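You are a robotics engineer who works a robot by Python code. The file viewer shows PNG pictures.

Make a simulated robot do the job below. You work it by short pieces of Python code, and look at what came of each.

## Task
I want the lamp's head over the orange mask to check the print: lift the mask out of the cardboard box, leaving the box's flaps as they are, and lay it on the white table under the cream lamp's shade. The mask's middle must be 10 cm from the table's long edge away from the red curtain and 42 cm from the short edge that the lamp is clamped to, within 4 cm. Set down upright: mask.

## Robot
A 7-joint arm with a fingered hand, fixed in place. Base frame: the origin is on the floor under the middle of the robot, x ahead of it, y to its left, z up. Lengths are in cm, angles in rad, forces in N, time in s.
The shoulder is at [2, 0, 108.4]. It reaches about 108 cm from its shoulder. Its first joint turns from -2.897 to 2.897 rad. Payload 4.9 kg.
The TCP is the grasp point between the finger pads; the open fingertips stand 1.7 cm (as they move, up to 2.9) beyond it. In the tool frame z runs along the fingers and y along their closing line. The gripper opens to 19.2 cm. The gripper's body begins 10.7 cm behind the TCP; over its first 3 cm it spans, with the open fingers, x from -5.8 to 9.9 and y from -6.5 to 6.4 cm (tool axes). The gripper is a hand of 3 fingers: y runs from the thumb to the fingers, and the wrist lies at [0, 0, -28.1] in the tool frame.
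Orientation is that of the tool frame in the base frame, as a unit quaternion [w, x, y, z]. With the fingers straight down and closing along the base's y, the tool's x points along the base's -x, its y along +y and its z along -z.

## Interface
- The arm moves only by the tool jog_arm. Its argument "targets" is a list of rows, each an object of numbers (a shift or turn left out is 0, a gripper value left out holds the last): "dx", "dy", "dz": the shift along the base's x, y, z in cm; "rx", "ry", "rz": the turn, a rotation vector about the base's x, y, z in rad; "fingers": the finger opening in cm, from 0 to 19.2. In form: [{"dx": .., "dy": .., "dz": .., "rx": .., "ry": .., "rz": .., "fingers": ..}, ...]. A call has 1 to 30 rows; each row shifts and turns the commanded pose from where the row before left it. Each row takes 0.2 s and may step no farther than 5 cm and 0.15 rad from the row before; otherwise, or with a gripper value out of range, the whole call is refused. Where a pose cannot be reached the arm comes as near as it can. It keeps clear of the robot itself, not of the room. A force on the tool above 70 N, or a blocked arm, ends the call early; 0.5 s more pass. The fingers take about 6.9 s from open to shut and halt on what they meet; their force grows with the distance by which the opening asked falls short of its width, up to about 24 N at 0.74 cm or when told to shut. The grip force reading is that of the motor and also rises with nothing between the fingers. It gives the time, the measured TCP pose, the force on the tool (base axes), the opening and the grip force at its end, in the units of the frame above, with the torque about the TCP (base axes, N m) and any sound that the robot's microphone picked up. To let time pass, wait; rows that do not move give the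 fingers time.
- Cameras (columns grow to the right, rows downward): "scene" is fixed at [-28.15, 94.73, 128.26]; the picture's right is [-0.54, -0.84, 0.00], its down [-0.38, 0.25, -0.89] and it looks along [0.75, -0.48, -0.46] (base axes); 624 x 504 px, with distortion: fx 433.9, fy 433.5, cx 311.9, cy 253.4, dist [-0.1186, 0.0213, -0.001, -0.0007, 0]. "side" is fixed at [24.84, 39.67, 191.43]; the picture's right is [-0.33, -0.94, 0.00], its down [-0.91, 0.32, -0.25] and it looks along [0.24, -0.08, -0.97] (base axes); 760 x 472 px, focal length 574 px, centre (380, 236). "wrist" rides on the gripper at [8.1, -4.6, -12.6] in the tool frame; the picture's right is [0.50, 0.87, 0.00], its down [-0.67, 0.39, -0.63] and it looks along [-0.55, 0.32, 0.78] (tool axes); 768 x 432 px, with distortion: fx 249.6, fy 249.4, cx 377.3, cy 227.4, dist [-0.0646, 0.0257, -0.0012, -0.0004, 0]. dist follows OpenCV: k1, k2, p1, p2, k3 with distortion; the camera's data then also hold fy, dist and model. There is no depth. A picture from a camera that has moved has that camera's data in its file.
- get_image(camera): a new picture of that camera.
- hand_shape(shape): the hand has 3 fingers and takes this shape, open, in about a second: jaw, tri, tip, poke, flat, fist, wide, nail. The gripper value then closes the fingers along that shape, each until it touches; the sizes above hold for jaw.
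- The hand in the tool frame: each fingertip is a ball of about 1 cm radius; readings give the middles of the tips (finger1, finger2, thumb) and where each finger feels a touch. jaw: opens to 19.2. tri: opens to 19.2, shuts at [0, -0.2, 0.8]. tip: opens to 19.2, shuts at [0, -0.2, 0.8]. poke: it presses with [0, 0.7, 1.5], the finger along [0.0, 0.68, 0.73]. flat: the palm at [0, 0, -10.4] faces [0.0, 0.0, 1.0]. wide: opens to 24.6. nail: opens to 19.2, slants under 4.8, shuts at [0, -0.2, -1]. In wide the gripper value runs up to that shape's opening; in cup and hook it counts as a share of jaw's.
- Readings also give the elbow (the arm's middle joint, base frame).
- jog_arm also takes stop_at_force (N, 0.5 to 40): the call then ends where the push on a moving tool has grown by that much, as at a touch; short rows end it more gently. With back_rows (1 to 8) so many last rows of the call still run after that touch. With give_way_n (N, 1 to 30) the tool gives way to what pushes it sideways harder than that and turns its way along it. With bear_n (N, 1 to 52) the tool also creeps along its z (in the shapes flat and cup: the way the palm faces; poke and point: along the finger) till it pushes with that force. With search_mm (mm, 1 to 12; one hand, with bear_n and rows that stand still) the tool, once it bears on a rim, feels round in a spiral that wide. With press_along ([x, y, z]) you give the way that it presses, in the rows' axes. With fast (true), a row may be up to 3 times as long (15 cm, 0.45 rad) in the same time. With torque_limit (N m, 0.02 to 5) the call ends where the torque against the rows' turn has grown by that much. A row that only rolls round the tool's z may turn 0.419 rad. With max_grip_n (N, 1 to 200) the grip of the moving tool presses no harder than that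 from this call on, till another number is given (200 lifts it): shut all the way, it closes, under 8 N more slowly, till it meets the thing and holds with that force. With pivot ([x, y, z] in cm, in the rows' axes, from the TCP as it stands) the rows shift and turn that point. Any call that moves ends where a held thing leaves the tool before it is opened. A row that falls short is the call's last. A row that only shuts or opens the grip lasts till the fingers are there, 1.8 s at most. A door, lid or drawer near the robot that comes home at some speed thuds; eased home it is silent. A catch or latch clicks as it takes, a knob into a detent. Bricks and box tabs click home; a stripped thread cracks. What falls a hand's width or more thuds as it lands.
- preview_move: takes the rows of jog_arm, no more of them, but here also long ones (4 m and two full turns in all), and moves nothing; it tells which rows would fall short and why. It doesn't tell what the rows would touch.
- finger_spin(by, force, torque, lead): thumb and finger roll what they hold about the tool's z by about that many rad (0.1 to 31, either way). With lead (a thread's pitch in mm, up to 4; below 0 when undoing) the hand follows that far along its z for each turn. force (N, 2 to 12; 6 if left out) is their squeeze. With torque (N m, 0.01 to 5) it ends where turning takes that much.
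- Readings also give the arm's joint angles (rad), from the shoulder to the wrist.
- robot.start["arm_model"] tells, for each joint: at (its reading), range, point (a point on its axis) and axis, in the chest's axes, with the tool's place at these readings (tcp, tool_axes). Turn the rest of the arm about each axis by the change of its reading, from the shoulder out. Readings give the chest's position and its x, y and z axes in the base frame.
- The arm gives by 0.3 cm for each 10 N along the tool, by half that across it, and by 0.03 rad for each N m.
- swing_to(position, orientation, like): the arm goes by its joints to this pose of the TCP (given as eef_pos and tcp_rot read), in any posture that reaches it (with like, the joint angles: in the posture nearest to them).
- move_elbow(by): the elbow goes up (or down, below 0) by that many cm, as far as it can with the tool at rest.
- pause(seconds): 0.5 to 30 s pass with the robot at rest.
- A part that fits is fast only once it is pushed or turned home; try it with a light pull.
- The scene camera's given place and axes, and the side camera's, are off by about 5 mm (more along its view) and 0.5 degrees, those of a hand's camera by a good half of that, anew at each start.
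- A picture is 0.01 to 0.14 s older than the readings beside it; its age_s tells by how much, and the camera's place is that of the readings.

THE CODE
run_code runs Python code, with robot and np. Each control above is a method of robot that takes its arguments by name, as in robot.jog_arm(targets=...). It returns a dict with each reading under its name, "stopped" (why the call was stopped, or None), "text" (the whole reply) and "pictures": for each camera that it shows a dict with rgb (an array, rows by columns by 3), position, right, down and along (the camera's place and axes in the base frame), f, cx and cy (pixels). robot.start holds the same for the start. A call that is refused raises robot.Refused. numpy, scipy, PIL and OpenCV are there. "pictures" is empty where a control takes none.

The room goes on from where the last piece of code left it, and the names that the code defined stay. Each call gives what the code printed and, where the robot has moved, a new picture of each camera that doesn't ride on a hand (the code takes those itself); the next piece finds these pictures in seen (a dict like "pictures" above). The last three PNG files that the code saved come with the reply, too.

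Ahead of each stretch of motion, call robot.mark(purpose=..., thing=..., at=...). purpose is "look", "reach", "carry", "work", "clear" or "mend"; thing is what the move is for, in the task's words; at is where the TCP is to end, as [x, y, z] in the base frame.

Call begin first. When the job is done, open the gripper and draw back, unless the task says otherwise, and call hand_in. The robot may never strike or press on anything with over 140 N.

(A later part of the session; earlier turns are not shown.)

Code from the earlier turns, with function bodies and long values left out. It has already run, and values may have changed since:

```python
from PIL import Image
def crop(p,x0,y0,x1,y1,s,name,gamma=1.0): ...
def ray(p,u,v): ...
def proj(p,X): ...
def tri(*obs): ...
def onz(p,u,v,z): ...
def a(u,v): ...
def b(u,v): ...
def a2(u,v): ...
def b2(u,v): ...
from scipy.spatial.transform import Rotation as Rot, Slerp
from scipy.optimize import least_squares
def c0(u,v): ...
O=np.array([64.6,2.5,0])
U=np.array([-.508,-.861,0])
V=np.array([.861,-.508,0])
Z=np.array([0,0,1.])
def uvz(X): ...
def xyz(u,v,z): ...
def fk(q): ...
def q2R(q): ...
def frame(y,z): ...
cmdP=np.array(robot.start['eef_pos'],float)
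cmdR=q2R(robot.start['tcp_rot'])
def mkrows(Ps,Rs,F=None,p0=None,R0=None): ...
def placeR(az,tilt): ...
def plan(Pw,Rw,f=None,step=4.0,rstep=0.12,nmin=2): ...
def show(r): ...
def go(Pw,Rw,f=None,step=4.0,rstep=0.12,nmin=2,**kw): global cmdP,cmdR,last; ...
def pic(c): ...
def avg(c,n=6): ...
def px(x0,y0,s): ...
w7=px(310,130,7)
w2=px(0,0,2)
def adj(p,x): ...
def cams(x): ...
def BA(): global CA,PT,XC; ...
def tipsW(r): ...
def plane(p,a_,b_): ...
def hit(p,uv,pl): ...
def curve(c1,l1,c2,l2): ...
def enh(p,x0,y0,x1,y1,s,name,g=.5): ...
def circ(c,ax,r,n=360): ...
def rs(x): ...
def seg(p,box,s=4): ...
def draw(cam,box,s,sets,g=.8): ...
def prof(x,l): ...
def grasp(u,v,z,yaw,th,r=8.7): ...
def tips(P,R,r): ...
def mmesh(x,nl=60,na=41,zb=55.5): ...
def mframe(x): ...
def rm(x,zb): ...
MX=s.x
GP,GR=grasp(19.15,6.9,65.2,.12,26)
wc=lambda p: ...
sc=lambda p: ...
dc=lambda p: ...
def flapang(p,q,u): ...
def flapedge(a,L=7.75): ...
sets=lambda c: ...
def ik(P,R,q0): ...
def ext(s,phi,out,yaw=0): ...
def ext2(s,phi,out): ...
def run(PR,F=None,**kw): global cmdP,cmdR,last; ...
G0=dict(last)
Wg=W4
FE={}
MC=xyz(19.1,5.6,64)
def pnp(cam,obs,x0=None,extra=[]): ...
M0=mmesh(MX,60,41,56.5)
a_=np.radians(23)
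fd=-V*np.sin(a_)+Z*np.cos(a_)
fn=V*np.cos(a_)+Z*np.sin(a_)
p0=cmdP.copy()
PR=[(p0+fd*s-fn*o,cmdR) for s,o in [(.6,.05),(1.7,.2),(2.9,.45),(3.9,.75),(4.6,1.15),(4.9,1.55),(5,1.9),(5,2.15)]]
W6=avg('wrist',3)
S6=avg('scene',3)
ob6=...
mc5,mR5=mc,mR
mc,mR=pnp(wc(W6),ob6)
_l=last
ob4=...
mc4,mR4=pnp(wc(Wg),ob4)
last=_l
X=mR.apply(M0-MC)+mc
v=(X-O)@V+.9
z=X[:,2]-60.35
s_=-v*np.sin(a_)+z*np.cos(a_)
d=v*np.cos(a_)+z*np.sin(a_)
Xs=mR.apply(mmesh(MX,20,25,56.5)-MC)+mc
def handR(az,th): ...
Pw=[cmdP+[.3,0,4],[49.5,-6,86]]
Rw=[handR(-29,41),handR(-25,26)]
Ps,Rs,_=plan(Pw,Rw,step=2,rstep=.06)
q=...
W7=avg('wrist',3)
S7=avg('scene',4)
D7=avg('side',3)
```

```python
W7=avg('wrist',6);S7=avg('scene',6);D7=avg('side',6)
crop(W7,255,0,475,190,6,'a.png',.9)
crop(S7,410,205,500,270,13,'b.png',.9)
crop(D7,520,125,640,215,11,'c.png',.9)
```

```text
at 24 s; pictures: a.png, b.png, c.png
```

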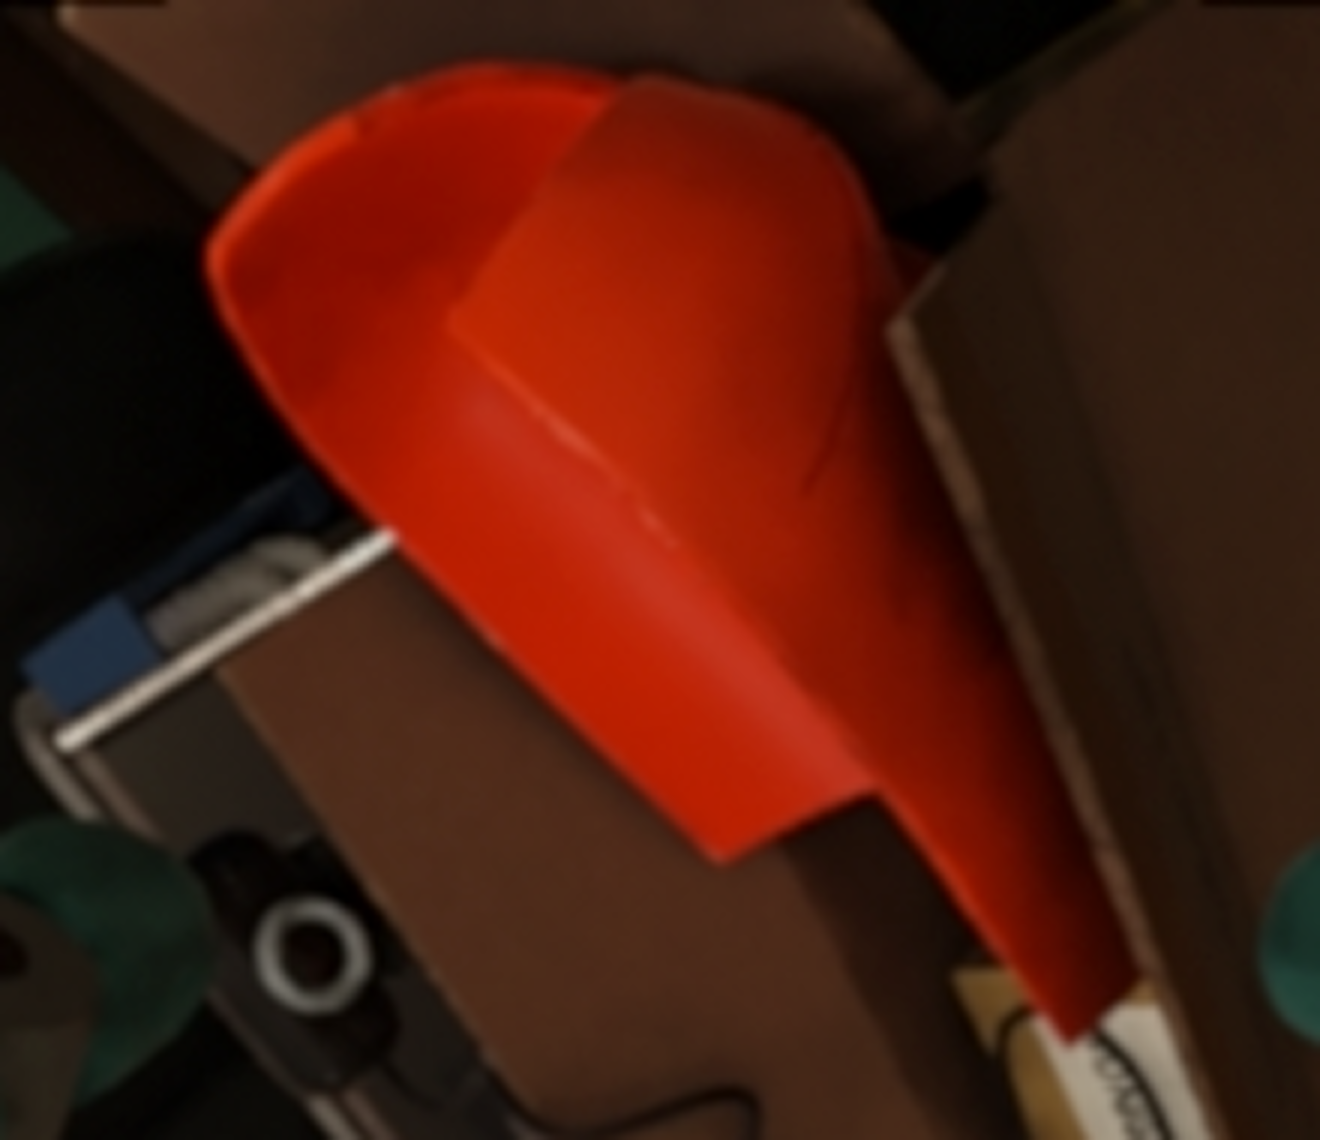

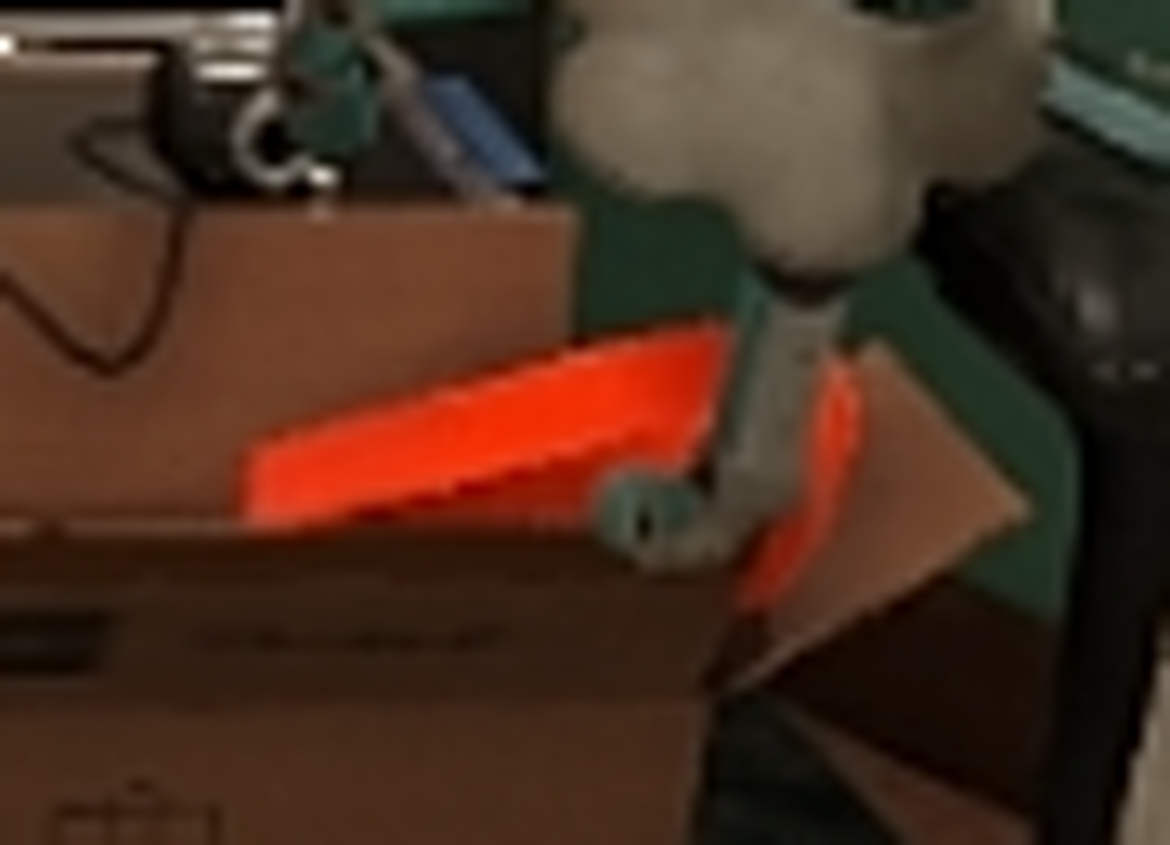

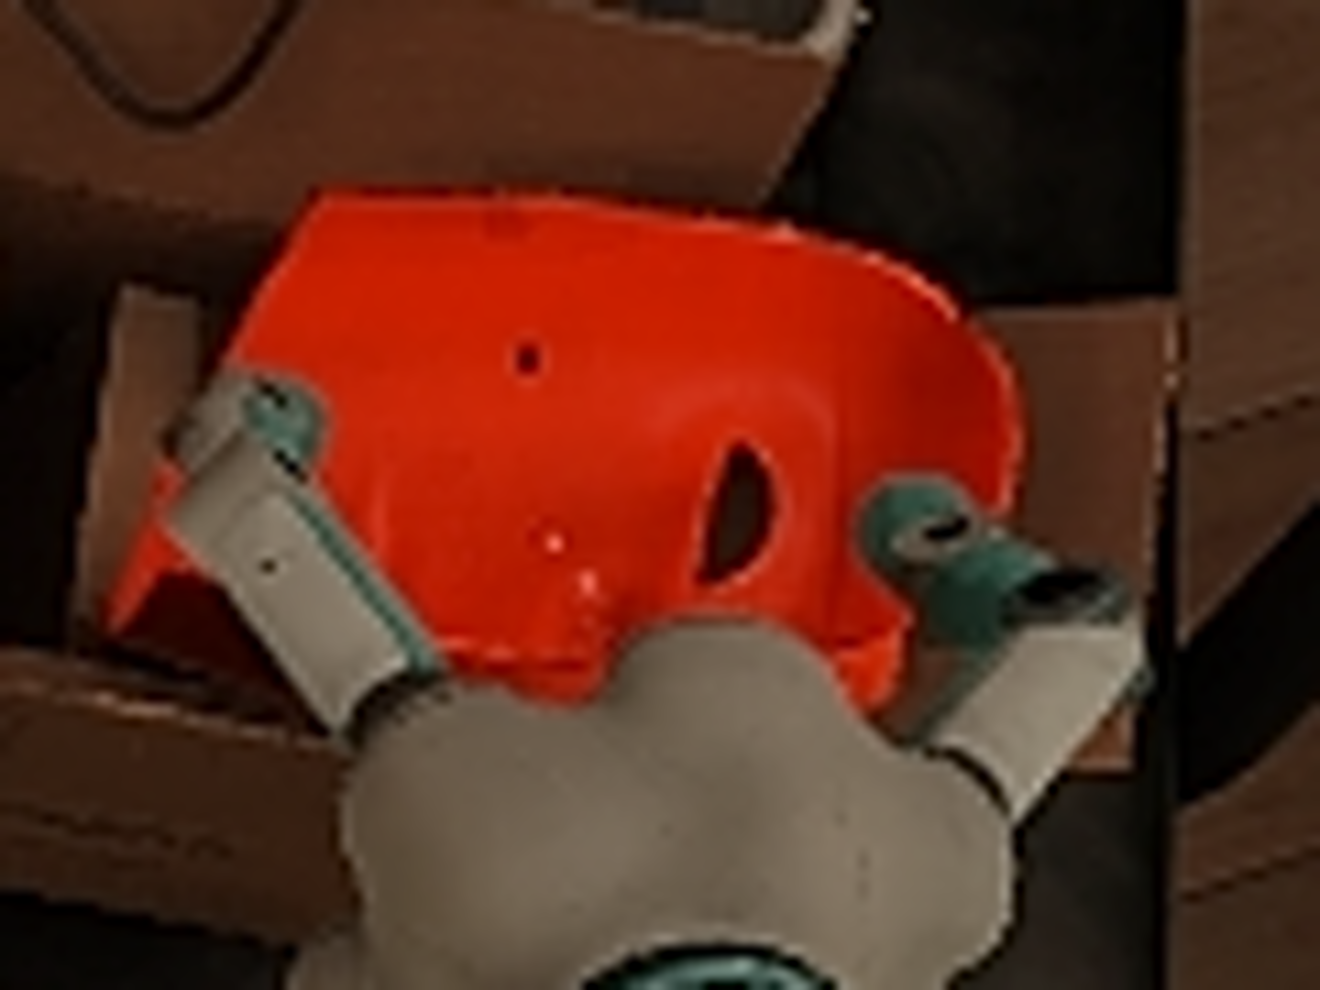

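```python
W7c,S7c,D7c=wc(W7),sc(S7),dc(D7)
e6=px(255,0,6);s13=px(410,205,13);f11=px(520,125,11)
N={}
for n,o in dict(cornerFar=[(W7c,e6(722,863)),(D7c,f11(320,195)),(S7c,s13(245,452))],cornerNear=[(W7c,e6(1070,1045)),(D7c,f11(105,632))],
   rfb=[(W7c,e6(62,15)),(D7c,f11(1175,302)),(S7c,s13(875,342))],rff=[(D7c,f11(1135,768)),(S7c,s13(1030,510))],bkr=[(W7c,e6(218,672)),(D7c,f11(835,62)),(S7c,s13(578,208))]).items():
    X_,e=tri(*[(c,*q) for c,q in o]);N[n]=X_;print(n,uvz(X_),e)
ang=lambda X_:np.degrees(np.arctan2((X_-O)@U-25.6,X_[2]-60.35))
print('right flap',ang(PT['rfb']),ang(PT['rff']),'->',ang(N['rfb']),ang(N['rff']))
print('front',flapang(W7c,e6(892,325),25.2),flapang(W7c,w2(980,548),.4))
# pose of mask; the corners of the base are unknown points of the mask
FE['hornL']=PT['hornL'];FE['hornR']=PT['hornR'];FE['hornRt']=PT['hornRt']
obs=[(D7c,'rhole',f11(528,358)),(D7c,'eRo',f11(738,438)),(D7c,'eRi',f11(700,585)),(W7c,'hornL',e6(635,77)),(D7c,'hornL',f11(903,625))]
rimfar=[(W7c,e6(*q)) for q in [(620,762),(490,638),(370,515),(270,385),(208,265),(280,168)]]+[(D7c,f11(*q)) for q in [(430,198),(560,198),(700,215),(820,240),(930,300),(1000,375)]]+[(S7c,s13(*q)) for q in [(400,400),(570,355),(700,325)]]
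rimnear=[(W7c,e6(*q)) for q in [(980,925),(880,790),(760,635),(620,485),(452,325),(540,195)]]+[(D7c,f11(*q)) for q in [(450,645),(560,658)]]+[(S7c,s13(*q)) for q in [(400,505),(520,465),(640,430)]]
Mg=mmesh(MX,200,3,54).reshape(200,3,3);RL,RR_=Mg[:,0],Mg[:,2]
def dline(pp,q):
    a_,b_=pp[:-1],pp[1:];d=b_-a_;t=np.clip(((q-a_)*d).sum(1)/((d*d).sum(1)+1e-9),0,1);return np.linalg.norm(a_+t[:,None]*d-q,axis=1).min()
def f(x):
    R=Rot.from_rotvec(x[3:]);T=lambda X_:R.apply(X_-MC)+x[:3]
    o=[(proj(c,T(FE[n]))[0]-q)*(.4 if c is W7c else 1) for c,n,q in obs]
    o.append([dline(proj(c,T(RR_)),q)*(.3 if c is W7c else .7) for c,q in rimfar]+[dline(proj(c,T(RL)),q)*(.3 if c is W7c else .7) for c,q in rimnear])
    return np.concatenate(o)
c_,lat,lg,nn=mframe(MX)
Ri=Rot.align_vectors([V,U*.95+Z*.3],[lat,lg])[0]
s=least_squares(f,np.r_[xyz(22,4,63),Ri.as_rotvec()],loss='soft_l1');print(s.fun.round(1))
mc=s.x[:3];mR=Rot.from_rotvec(s.x[3:]);B=np.stack([U,V,Z])
print('centre',uvz(mc),'lat',B@mR.apply(lat),'long',B@mR.apply(lg),'face',B@mR.apply(nn),'up0',B@mR.apply(Z))
for n in ['cornerFar','cornerNear']: print(n,'in start pose',uvz(mR.inv().apply(N[n]-mc)+MC))
T=lambda X_:mR.apply(X_-MC)+mc
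print('far rim',uvz(T(RR_[50::18])).tolist());print('near rim',uvz(T(RL[35::18])).tolist())
Xs=T(mmesh(MX,20,25,56.5))
Image.fromarray(draw(W7c,(255,0,475,190),5,[(proj(W7c,Xs),(0,255,0))],.7)).save('a.png')
Image.fromarray(draw(D7c,(520,125,640,215),9,[(proj(D7c,Xs),(0,255,0))],.7)).save('b.png')
```

```text
cornerFar [16.4 10.4 62.3] [0.12, 0.12, 0.13]
cornerNear [13.3 -0.9 64.8] [1.02, 1.02]
rfb [33.8  9.7 65.7] [0.12, 0.04, 0.1]
rff [33.9 -0.9 65.6] [0.09, 0.09]
bkr [25.4 12.1 68.9] [0.11, 0.13, 0.16]
right flap 37.910072640540804 38.30920018686999 -> 56.97527604162271 57.812210359323636
front (np.float64(-3.8), np.float64(66.89), np.float64(23.2)) (np.float64(-4.08), np.float64(67.16), np.float64(26.7))
[  0.8   1.   -0.8   0.6  -0.9   0.4 -12.2  13.8   0.5   0.3   0.5   0.2
   0.6   0.8   1.3   3.1   1.6   0.8   0.6   0.6   1.    0.5   0.2   0.1
   0.5   0.2   0.7   1.2   2.    2.2   5.6   0.3   0.4   1.    0.3   0.2]
centre [22.2  3.  63.1] lat [ 0.23  0.93 -0.27] long [ 0.94 -0.15  0.3 ] face [ 0.24 -0.32 -0.91] up0 [ 0.93 -0.37 -0.01]
cornerFar in start pose [23.7  6.4 55.9]
cornerNear in start pose [12.   4.6 57.2]
far rim [[16.1, 10.7, 62.5], [18.0, 10.8, 62.9], [19.9, 10.8, 63.4], [21.7, 10.7, 64.0], [23.5, 10.5, 64.5], [25.3, 10.2, 65.1], [27.0, 9.7, 65.7], [28.7, 8.7, 66.4], [30.0, 6.4, 67.4]]
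near rim [[12.1, 0.8, 64.9], [13.8, -0.1, 65.6], [15.5, -0.8, 66.3], [17.2, -1.3, 67.0], [19.0, -1.7, 67.6], [20.7, -2.0, 68.2], [22.5, -2.3, 68.8], [24.4, -2.3, 69.2], [26.4, -1.7, 69.5], [28.8, 0.3, 69.2]]
at 24 s; pictures: a.png, b.png
```

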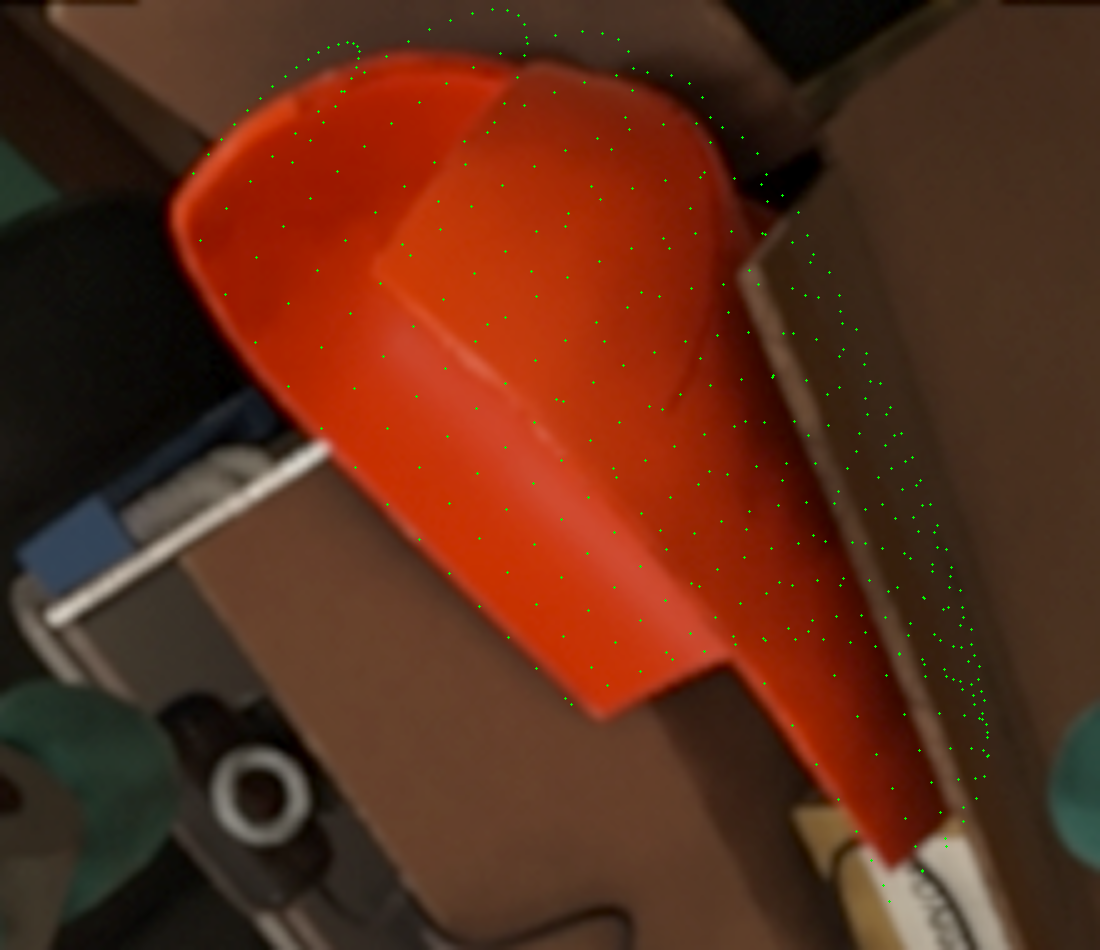

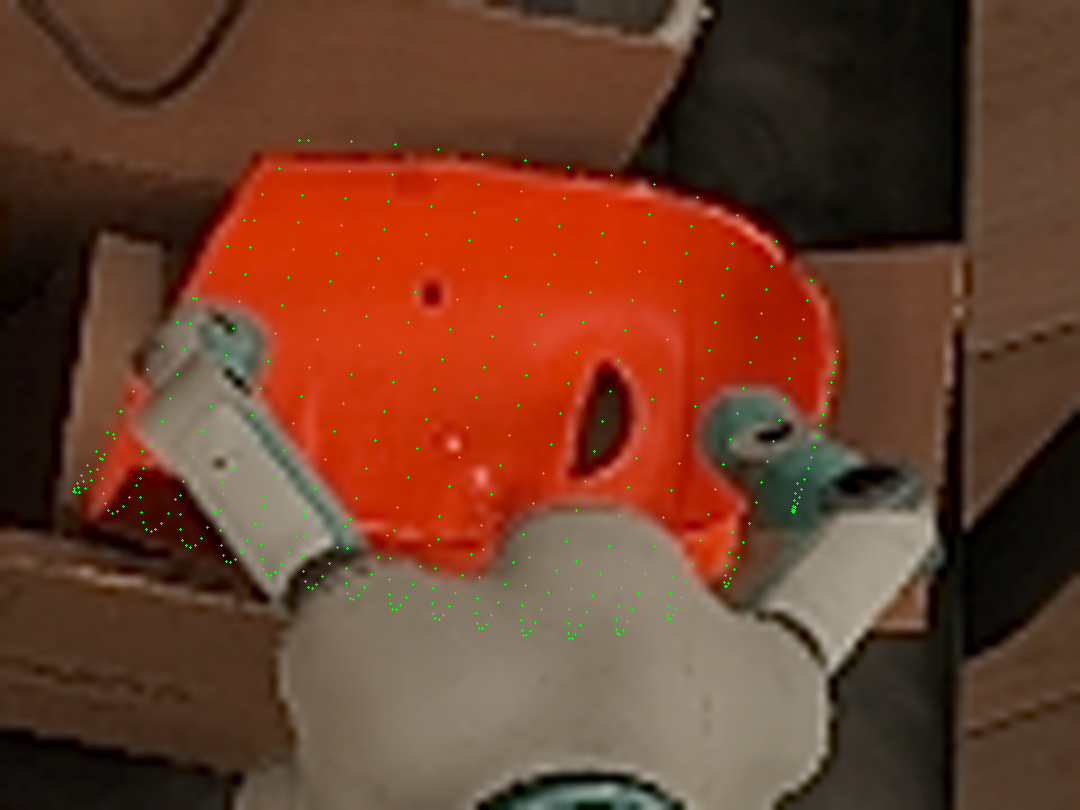

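```python
obs=[(D7c,'rhole',f11(528,358)),(D7c,'eRo',f11(738,438)),(D7c,'eRi',f11(700,585)),(W7c,'hornL',e6(452,325)),(D7c,'hornL',f11(903,625)),(W7c,'hornR',e6(352,125))]
s=least_squares(f,s.x,loss='soft_l1');print(s.fun.round(1))
mc=s.x[:3];mR=Rot.from_rotvec(s.x[3:])
print('centre',uvz(mc),'lat',B@mR.apply(lat),'long',B@mR.apply(lg),'face',B@mR.apply(nn),'up0',B@mR.apply(Z))
print('near rim',uvz(T(RL[35::14])).tolist())
Mf=mmesh(MX,300,241,52)
def onmask(c,q,sel=None):
    o,r=ray(c,*q);Xw=T(Mf);d=np.linalg.norm(np.cross(Xw-o,r),axis=1)
    if sel is not None: d=d+10*(~sel)
    i=d.argmin();return uvz(Mf[i]),round(d[i],2)
uu=(Mf-O)@U
for c,q,sel in [(D7c,f11(320,195),uu>20),(D7c,f11(230,355),uu>19),(D7c,f11(165,460),uu>17),(D7c,f11(105,632),None),(D7c,f11(160,575),uu<16),(W7c,e6(722,863),uu>20),(W7c,e6(800,825),uu>20),(W7c,e6(870,790),uu>20),(W7c,e6(1070,1045),uu<16),(W7c,e6(1135,975),uu<16)]: print(onmask(c,q,sel))
CA['W7']=W7c;CA['S7']=S7c;CA['D7']=D7c
print('hornL',tri((W7c,*e6(452,325)),(D7c,*f11(903,625))),uvz(tri((W7c,*e6(452,325)),(D7c,*f11(903,625)))[0]),uvz(T(FE['hornL'])))
wl=[e6(*q) for q in [(1070,1045),(980,925),(880,790),(760,635),(620,485),(452,325)]]
curve('S7',[s13(*q) for q in [(400,505),(520,465),(640,430)]],'W7',wl)
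curve('D7',[f11(*q) for q in [(190,570),(450,645),(560,658),(850,645)]],'W7',wl)
Image.fromarray(draw(W7c,(380,0,560,300),4,sets(W7c),.7)).save('a.png')
```

```text
[ 1.   1.4 -0.6  0.9 -0.8  0.6  0.1 -0.8 -0.3 -0.  -8.   4.6  0.3  0.3
  0.6  0.7  1.1  3.7  1.4  0.7  0.4  0.5  0.9  0.4  0.   0.1  0.4  0.
  0.3  0.5  1.   1.1  6.7  0.4  0.2  1.1  0.5  0.2]
centre [22.1  3.  63.2] lat [ 0.25  0.93 -0.28] long [ 0.93 -0.15  0.32] face [ 0.26 -0.34 -0.91] up0 [ 0.92 -0.39  0.02]
near rim [[12.0, 0.9, 64.7], [13.3, 0.2, 65.4], [14.5, -0.4, 66.0], [15.9, -0.9, 66.5], [17.2, -1.3, 67.1], [18.5, -1.6, 67.6], [19.9, -1.9, 68.1], [21.3, -2.1, 68.5], [22.7, -2.3, 69.0], [24.1, -2.3, 69.4], [25.7, -1.9, 69.7], [27.4, -0.9, 69.7]]
(array([24. ,  6.1, 56. ]), np.float64(0.04))
(array([22.8,  2. , 56.2]), np.float64(0.04))
(array([20.8,  0.1, 56.2]), np.float64(0.02))
(array([14.7,  1.2, 57.2]), np.float64(0.38))
(array([12.7,  4.7, 57.5]), np.float64(0.03))
(array([23.9,  6.5, 55.7]), np.float64(0.04))
(array([23.7,  4.5, 55.7]), np.float64(0.03))
(array([23.3,  2.9, 56. ]), np.float64(0.02))
(array([12.6,  5.5, 57.7]), np.float64(0.01))
(array([13. ,  3.7, 57.8]), np.float64(0.02))
hornL (array([ 50.2, -21. ,  69.7]), [0.05, 0.05]) [27.5 -0.5 69.7] [27.6 -0.4 69.6]
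[17.6  1.5 64.9] 0.0
[20.  -0.2 66.8] 0.0
[22.7 -1.  68.1] 0.0
[14.1 -0.4 65.6] 0.01
[19.1 -2.  68.1] 0.01
[21.2 -2.  68.6] 0.0
[26.6 -1.2 69.8] 0.01
at 24 s; pictures: a.png
```

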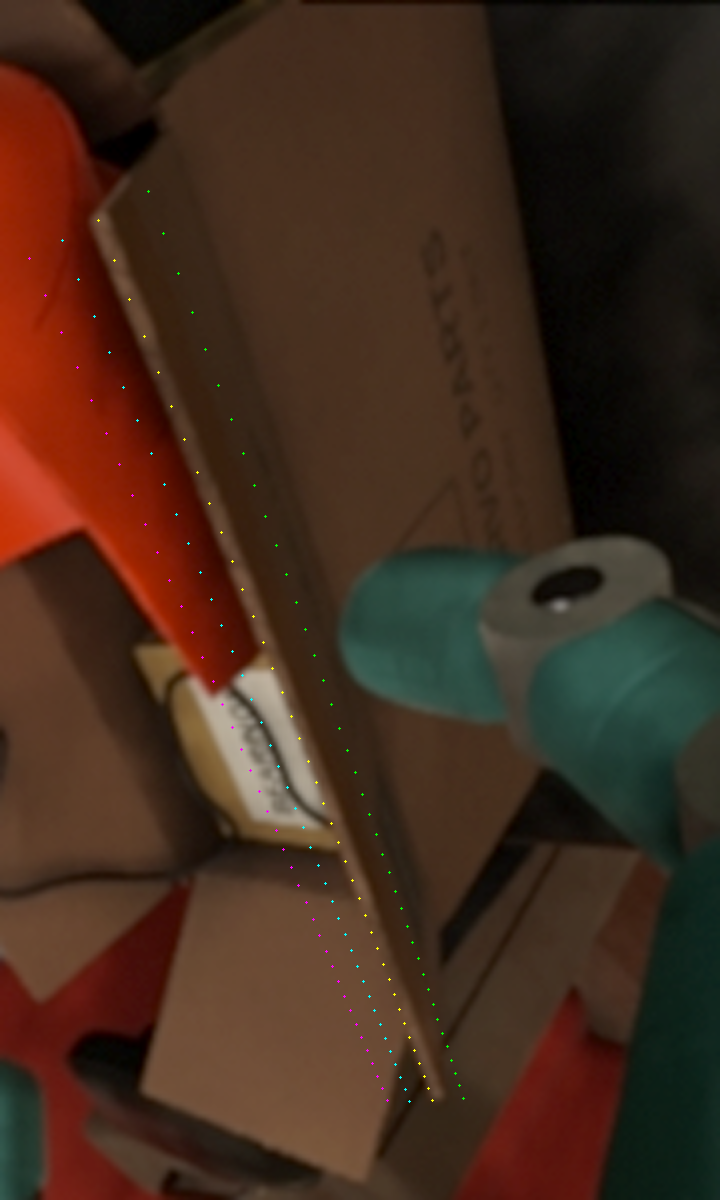

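```python
def wallpt(u,depth):
    Xw=T(Mf);q=np.stack([(Xw-O)@U,(Xw-O)@V,Xw[:,2]],1)
    rim=uvz(T(RL));zr=np.interp(u,rim[:180,0],rim[:180,2])
    i=(np.hypot(q[:,0]-u,q[:,2]-(zr-depth))+10*(q[:,1]>2)).argmin()
    nb=Xw[np.linalg.norm(Xw-Xw[i],axis=1)<1];n=np.linalg.svd(nb-nb.mean(0),full_matrices=False)[2][2];n*=np.sign(n@V)
    return Xw[i],n
WP,WN=wallpt(21.5,1.9);print(uvz(WP),B@WN)
b_=np.radians(18);tz=-U*np.sin(b_)-Z*np.cos(b_);tz-=WN*(tz@WN);tz/=np.linalg.norm(tz)
GR2=frame(WN,tz);GP2=WP+WN*(.2+.55)-.8*tz
print(uvz(GP2),uvz(tips(GP2,GR2,2.2)),B@tz)
up0=mR.apply(Z);up1=mR.apply(Z*np.cos(.15)+U*np.sin(.15))
def standR(GR,up,az):
    R=Rot.align_vectors([Z],[up])[0]*GR;t=R.apply([0,0,1]);return Rot.from_rotvec(Z*(np.radians(az)-np.arctan2(t[1],t[0])))*R
PRE2=GP2+Z*6+V*.9
mid=frame(Rot.from_rotvec(Z*np.radians(50)).apply(V),-Z*np.cos(.2)+V*np.sin(.2))
Ps,Rs,_=plan([xyz(21,-2.5,77),PRE2],[mid,GR2],rstep=.13);print(len(Ps))
q=np.array(last['joint angles'])
for i,(p,R) in enumerate(zip(Ps,Rs)):
    q,e=ik(p,R,q);print(q,round(e,2),tips(p,R,max(2.2,7-.28*i))[:,2].min().round(1))
RP=standR(GR2,up1,35);print(RP.apply([0,0,1]),RP.apply([8.1,-4.6,-12.6]))
more=[(GP2,GR2),(GP2+Z*14,GR2),(np.array([45,25,92.]),Slerp([0,1],Rot.concatenate([GR2,RP]))(.5)),(np.array([48,52,88.]),RP),(np.array([57,59,83.]),RP)]
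for p,R in more: q,e=ik(p,R,q);print(q,round(e,2))
print((RP*GR2.inv()).magnitude())
print(robot.preview_move(targets=mkrows(list(Ps)+[p for p,_ in more],Rs+[R for _,R in more]))['text'])
```

```text
[21.5 -2.6 66.7] [ 0.2   0.97 -0.11]
[21.9 -1.8 67.4] [[20.1 -0.4 67.1]
 [23.6 -1.2 65.9]
 [21.2 -4.  66.9]] [-0.32 -0.05 -0.95]
22
[ 0.21 -0.43  1.35  1.85 -2.53  0.42  0.73] 0.0 70.4
[ 0.19 -0.4   1.3   1.86 -2.42  0.4   0.72] 0.0 70.9
[ 0.17 -0.34  1.22  1.89 -2.26  0.36  0.7 ] 0.0 71.6
[ 0.15 -0.27  1.12  1.92 -2.1   0.34  0.67] 0.0 72.3
[ 0.14 -0.19  1.01  1.95 -1.93  0.31  0.64] 0.0 72.9
[ 0.12 -0.1   0.88  1.99 -1.75  0.28  0.59] 0.0 73.6
[ 0.11 -0.    0.72  2.04 -1.55  0.26  0.52] 0.0 74.2
[ 0.1   0.11  0.55  2.1  -1.31  0.24  0.42] 0.0 74.7
[ 0.09  0.23  0.37  2.14 -1.01  0.24  0.25] 0.0 75.2
[ 0.08  0.32  0.24  2.14 -0.66  0.27  0.02] 0.0 75.6
[ 0.09  0.37  0.18  2.09 -0.37  0.32 -0.16] 0.0 75.8
[ 0.11  0.41  0.16  2.04 -0.19  0.37 -0.25] 0.0 75.6
[ 0.14  0.44  0.14  1.99 -0.07  0.43 -0.26] 0.0 75.5
[ 0.16  0.47  0.13  1.95  0.03  0.48 -0.25] 0.0 75.3
[ 0.19  0.5   0.12  1.91  0.11  0.52 -0.23] 0.0 75.0
[ 0.22  0.53  0.11  1.87  0.19  0.56 -0.2 ] 0.0 74.7
[ 0.25  0.56  0.11  1.84  0.26  0.6  -0.17] 0.0 74.3
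[ 0.27  0.59  0.1   1.8   0.32  0.63 -0.13] 0.0 73.7
[ 0.3   0.61  0.1   1.78  0.39  0.66 -0.09] 0.0 73.1
[ 0.33  0.64  0.1   1.75  0.45  0.69 -0.05] 0.0 72.5
[ 0.35  0.66  0.1   1.73  0.49  0.7  -0.02] 0.0 72.1
[ 0.36  0.66  0.1   1.73  0.51  0.71 -0.01] 0.0 71.9
[ 0.79  0.55 -0.26] [ -8.78 -12.24  -4.32]
[ 0.36  0.76  0.14  1.68  0.58  0.63 -0.09] 0.0
[0.35 0.5  0.05 1.81 0.46 0.81 0.08] 0.0
[-0.78  0.12 -0.08  2.35  1.77 -0.52 -1.73] 0.0
[-1.12  0.65  0.07  2.    0.62 -0.95 -1.87] 0.0
[-1.03  0.95  0.01  1.63  0.57 -0.82 -1.92] 0.0
3.113627780079677
every row is in reach
fingertips at the last pose, as now bent (base frame): [[54.5, 61.0, 77.0], [56.7, 63.2, 88.5], [61.7, 53.8, 83.2]]
at 24 s; pictures: scene, side
```

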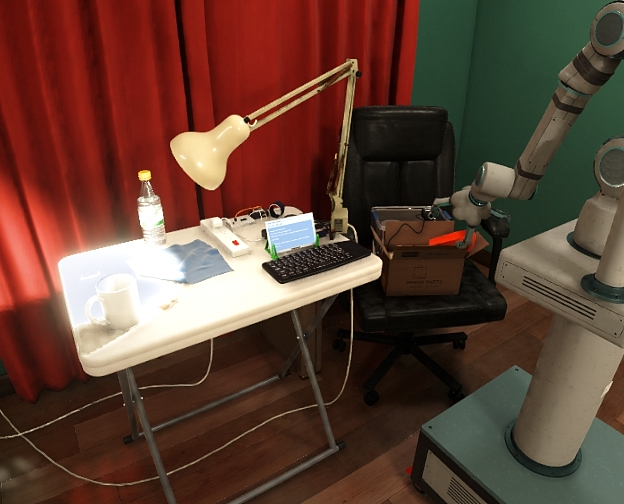

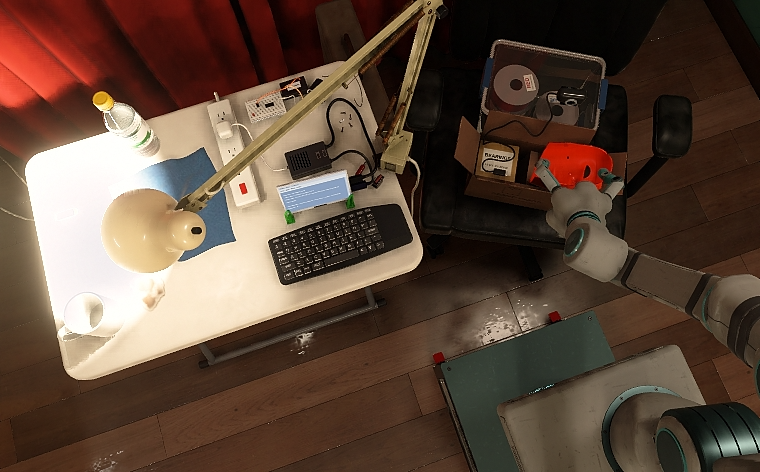

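```python
WP,WN=wallpt(21.3,2.0);WN=WN+Z*.07;WN/=np.linalg.norm(WN)
b_=np.radians(22);tz=-U*np.sin(b_)-Z*np.cos(b_);tz-=WN*(tz@WN);tz/=np.linalg.norm(tz)
GR2=frame(WN,tz);GP2=WP+WN*(.2+.55)-.8*tz
PRE2=GP2+Z*5.5+V*.8
robot.mark(purpose='mend',thing='orange mask',at=GP2.tolist())
go([xyz(21,-2.5,77),PRE2],[mid,GR2],f=2.6,rstep=.12)
print(cmdP,uvz(tipsW(last)),uvz(WP))
W8=avg('wrist',4);S8=avg('scene',4);D8=avg('side',4)
crop(W8,0,0,768,432,2,'a.png',.7)
crop(S8,410,185,500,270,12,'b.png',.9)
crop(D8,520,115,650,215,10,'c.png',.9)
```

```text
time: 29.4
eef_pos: [52.63, -15.72, 72.83]
tcp_rot: [-0.084, 0.9, 0.396, 0.164]
ft_force: [-0.3, 0.4, -0.5]
ft_torque: [0.03, 0.01, 0.0]
gripper_width: 2.69
finger_force: 0.0
shape: jaw
fingertips: [[1.93, 1.15, 0.68], [-1.98, 1.03, 0.67], [-0.02, -2.31, 0.69]]
joint angles: [0.384, 0.658, 0.058, 1.817, 0.665, 0.599, -0.195]
elbow: [26.19, -9.48, 133.81]
joints allow a turn about the tool's z of: [3.142, -2.793]
chest position: [0.11, -0.1, 108.4]
chest axes: [[1.0, -0.0002, -0.0001], [0.0002, 1.0, 0.0], [0.0001, 0.0, 1.0]]
[ 52.57 -15.69  72.7 ] [[20.   0.5 72.9]
 [23.5 -0.4 71.5]
 [21.1 -3.3 72.2]] [21.3 -2.6 66.5]
at 29 s; pictures: scene, side, a.png, b.png, c.png
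```

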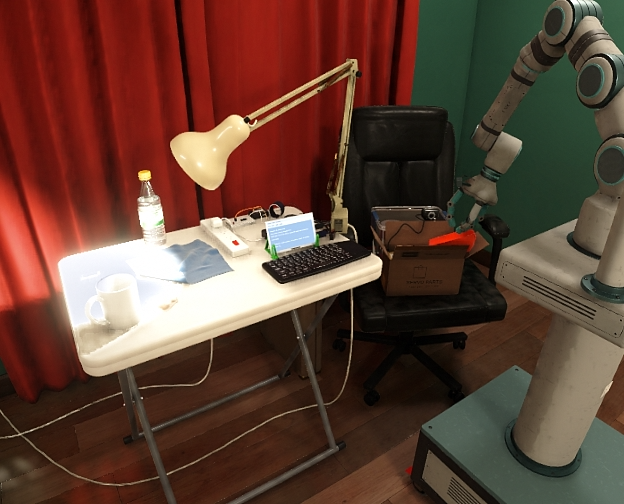

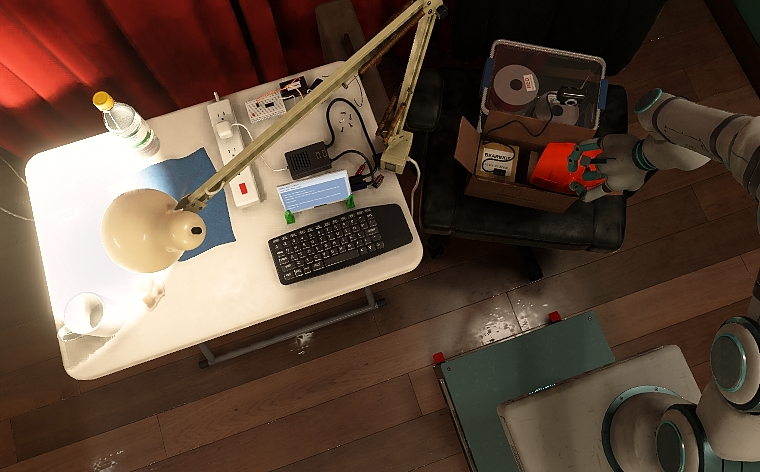

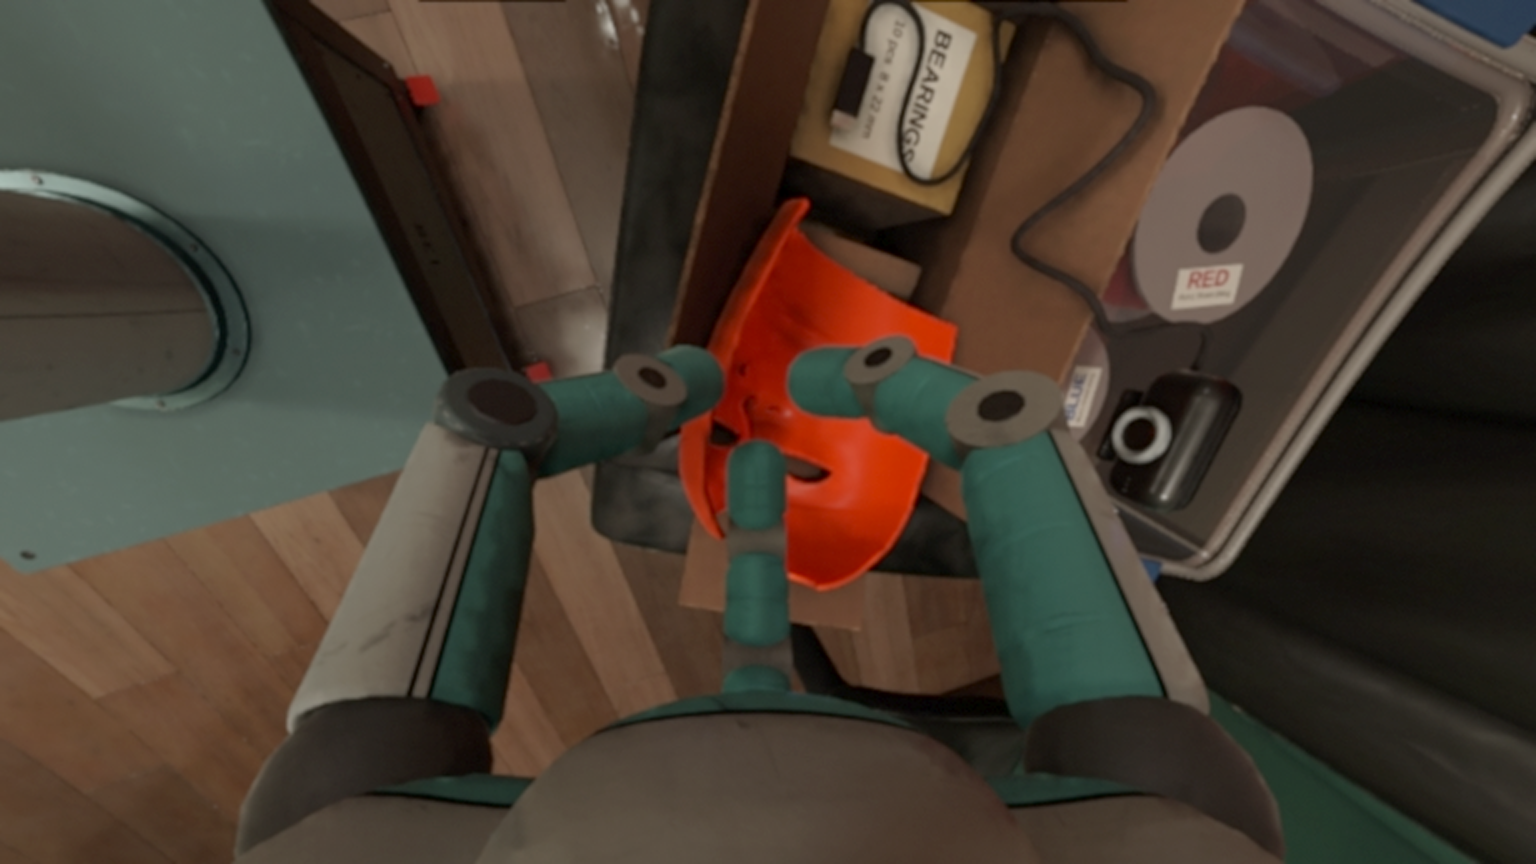

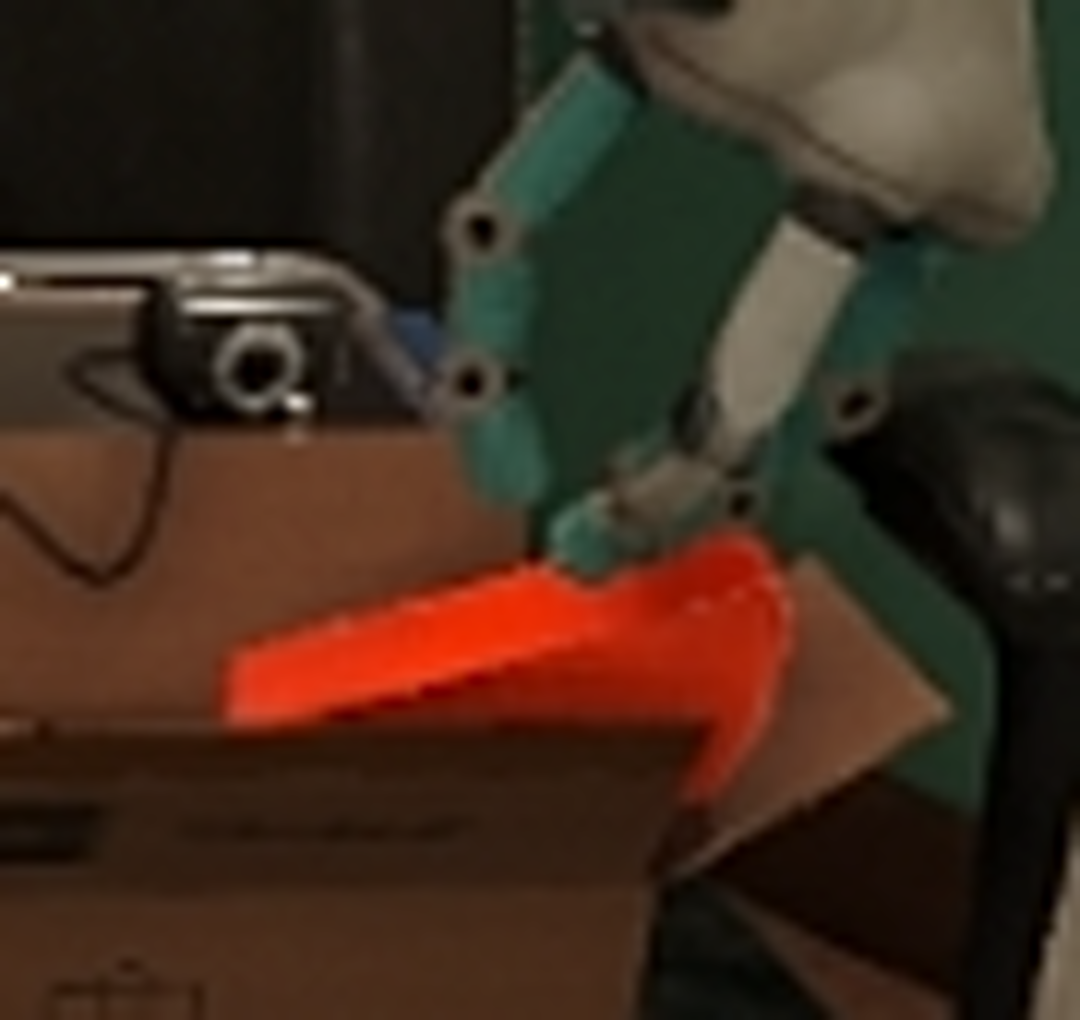

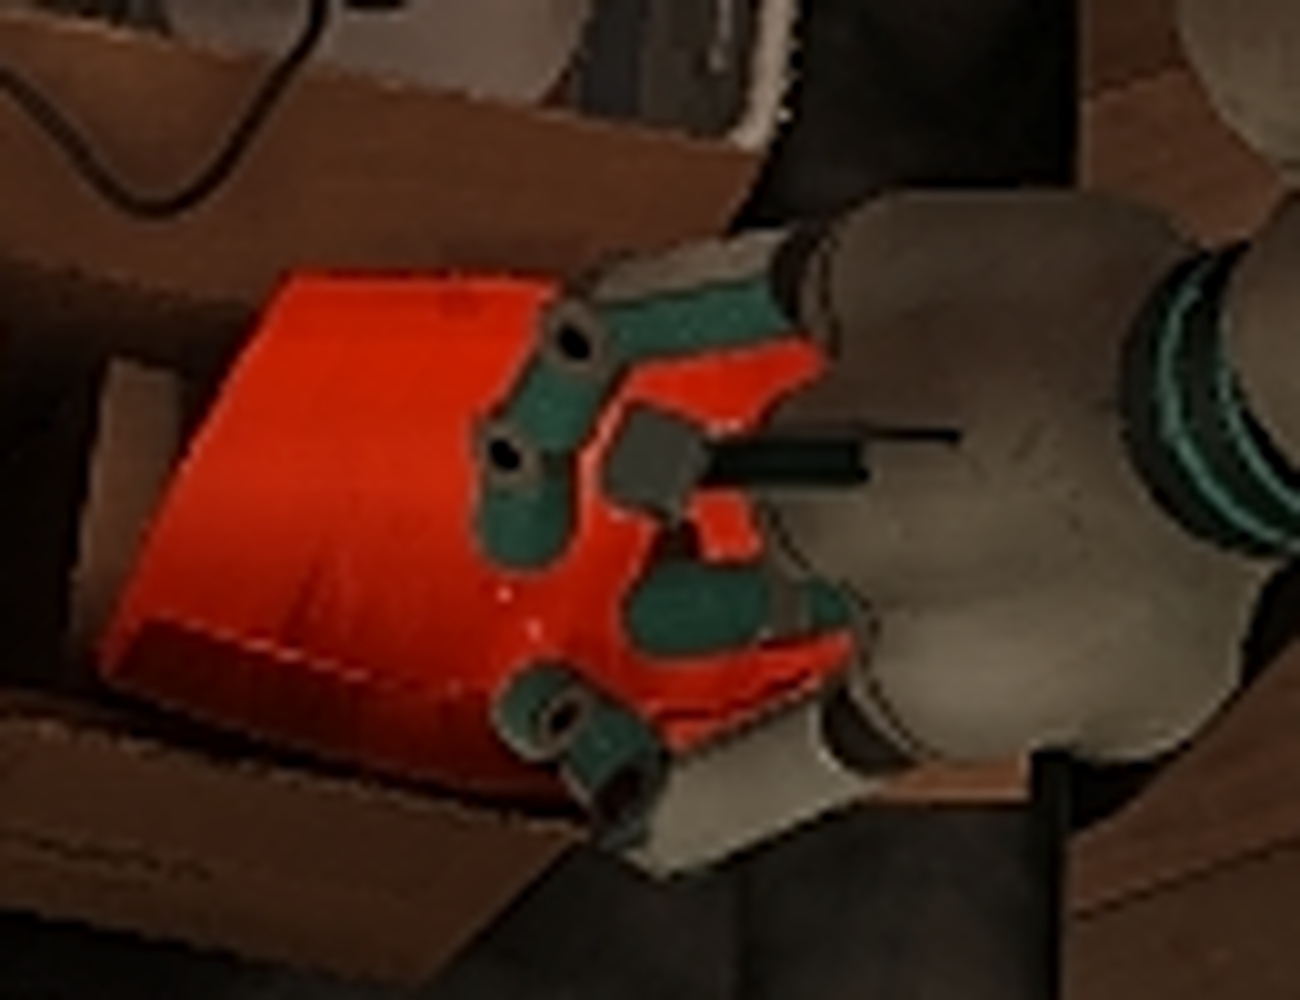

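```python
W8c=wc(W8);CA['W8']=W8c;CA['D8']=dc(D8)
curve('W8',[w2(*q) for q in [(805,201),(783,243),(765,280),(745,320),(728,355),(708,425),(706,470),(712,505),(722,538)]],'W7',wl)
for q in [(720,130),(700,230),(672,345)]: print('flap',uvz(onz(W8c,*w2(*q),67.3)))
for q in [(750,265),(730,300),(712,340)]: print('outer',uvz(onz(W8c,*w2(*q),65.3)))
g10=px(520,115,10)
print('grey corner',uvz(tri((W8c,*w2(921,268)),(CA['D8'],*g10(112,358)),(CA['W1'],*w7(838,298)))[0]))
Rt=q2R(last['tcp_rot']);Pt=np.array(last['eef_pos'])
for q in [(650,376),(502,403)]:
    X_=hit(W8c,w2(*q),(Pt+Rt.apply([1.15,0,0]),Rt.apply([1,0,0])));print(q,Rt.inv().apply(X_-Pt).round(1))
Image.fromarray(draw(W8c,(300,80,500,310),6,[(proj(W8c,T(RL[40::2])),(0,255,0))]+sets(W8c),.8)).save('a.png')
```

```text
[13.7  0.1 65.1] 0.04
[15.6 -0.5 66.1] 0.01
[17.3 -1.  66.8] 0.01
[19.  -1.5 67.6] 0.0
[20.4 -1.9 68.2] 0.01
[23.1 -2.  69.1] 0.0
[24.8 -1.7 69.4] 0.01
[26.2 -1.1 69.6] 0.0
[27.6 -0.3 69.6] 0.01
flap [12.8 -4.1 67.3]
flap [16.2 -4.  67.3]
flap [20.7 -4.  67.3]
outer [16.8 -1.5 65.3]
outer [18.4 -2.  65.3]
outer [20.3 -2.3 65.3]
grey corner [13.4  9.6 57.5]
(650, 376) [ 1.1 -3.8 -1.9]
(502, 403) [ 1.1 -6.2 -5. ]
at 29 s; pictures: a.png
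```

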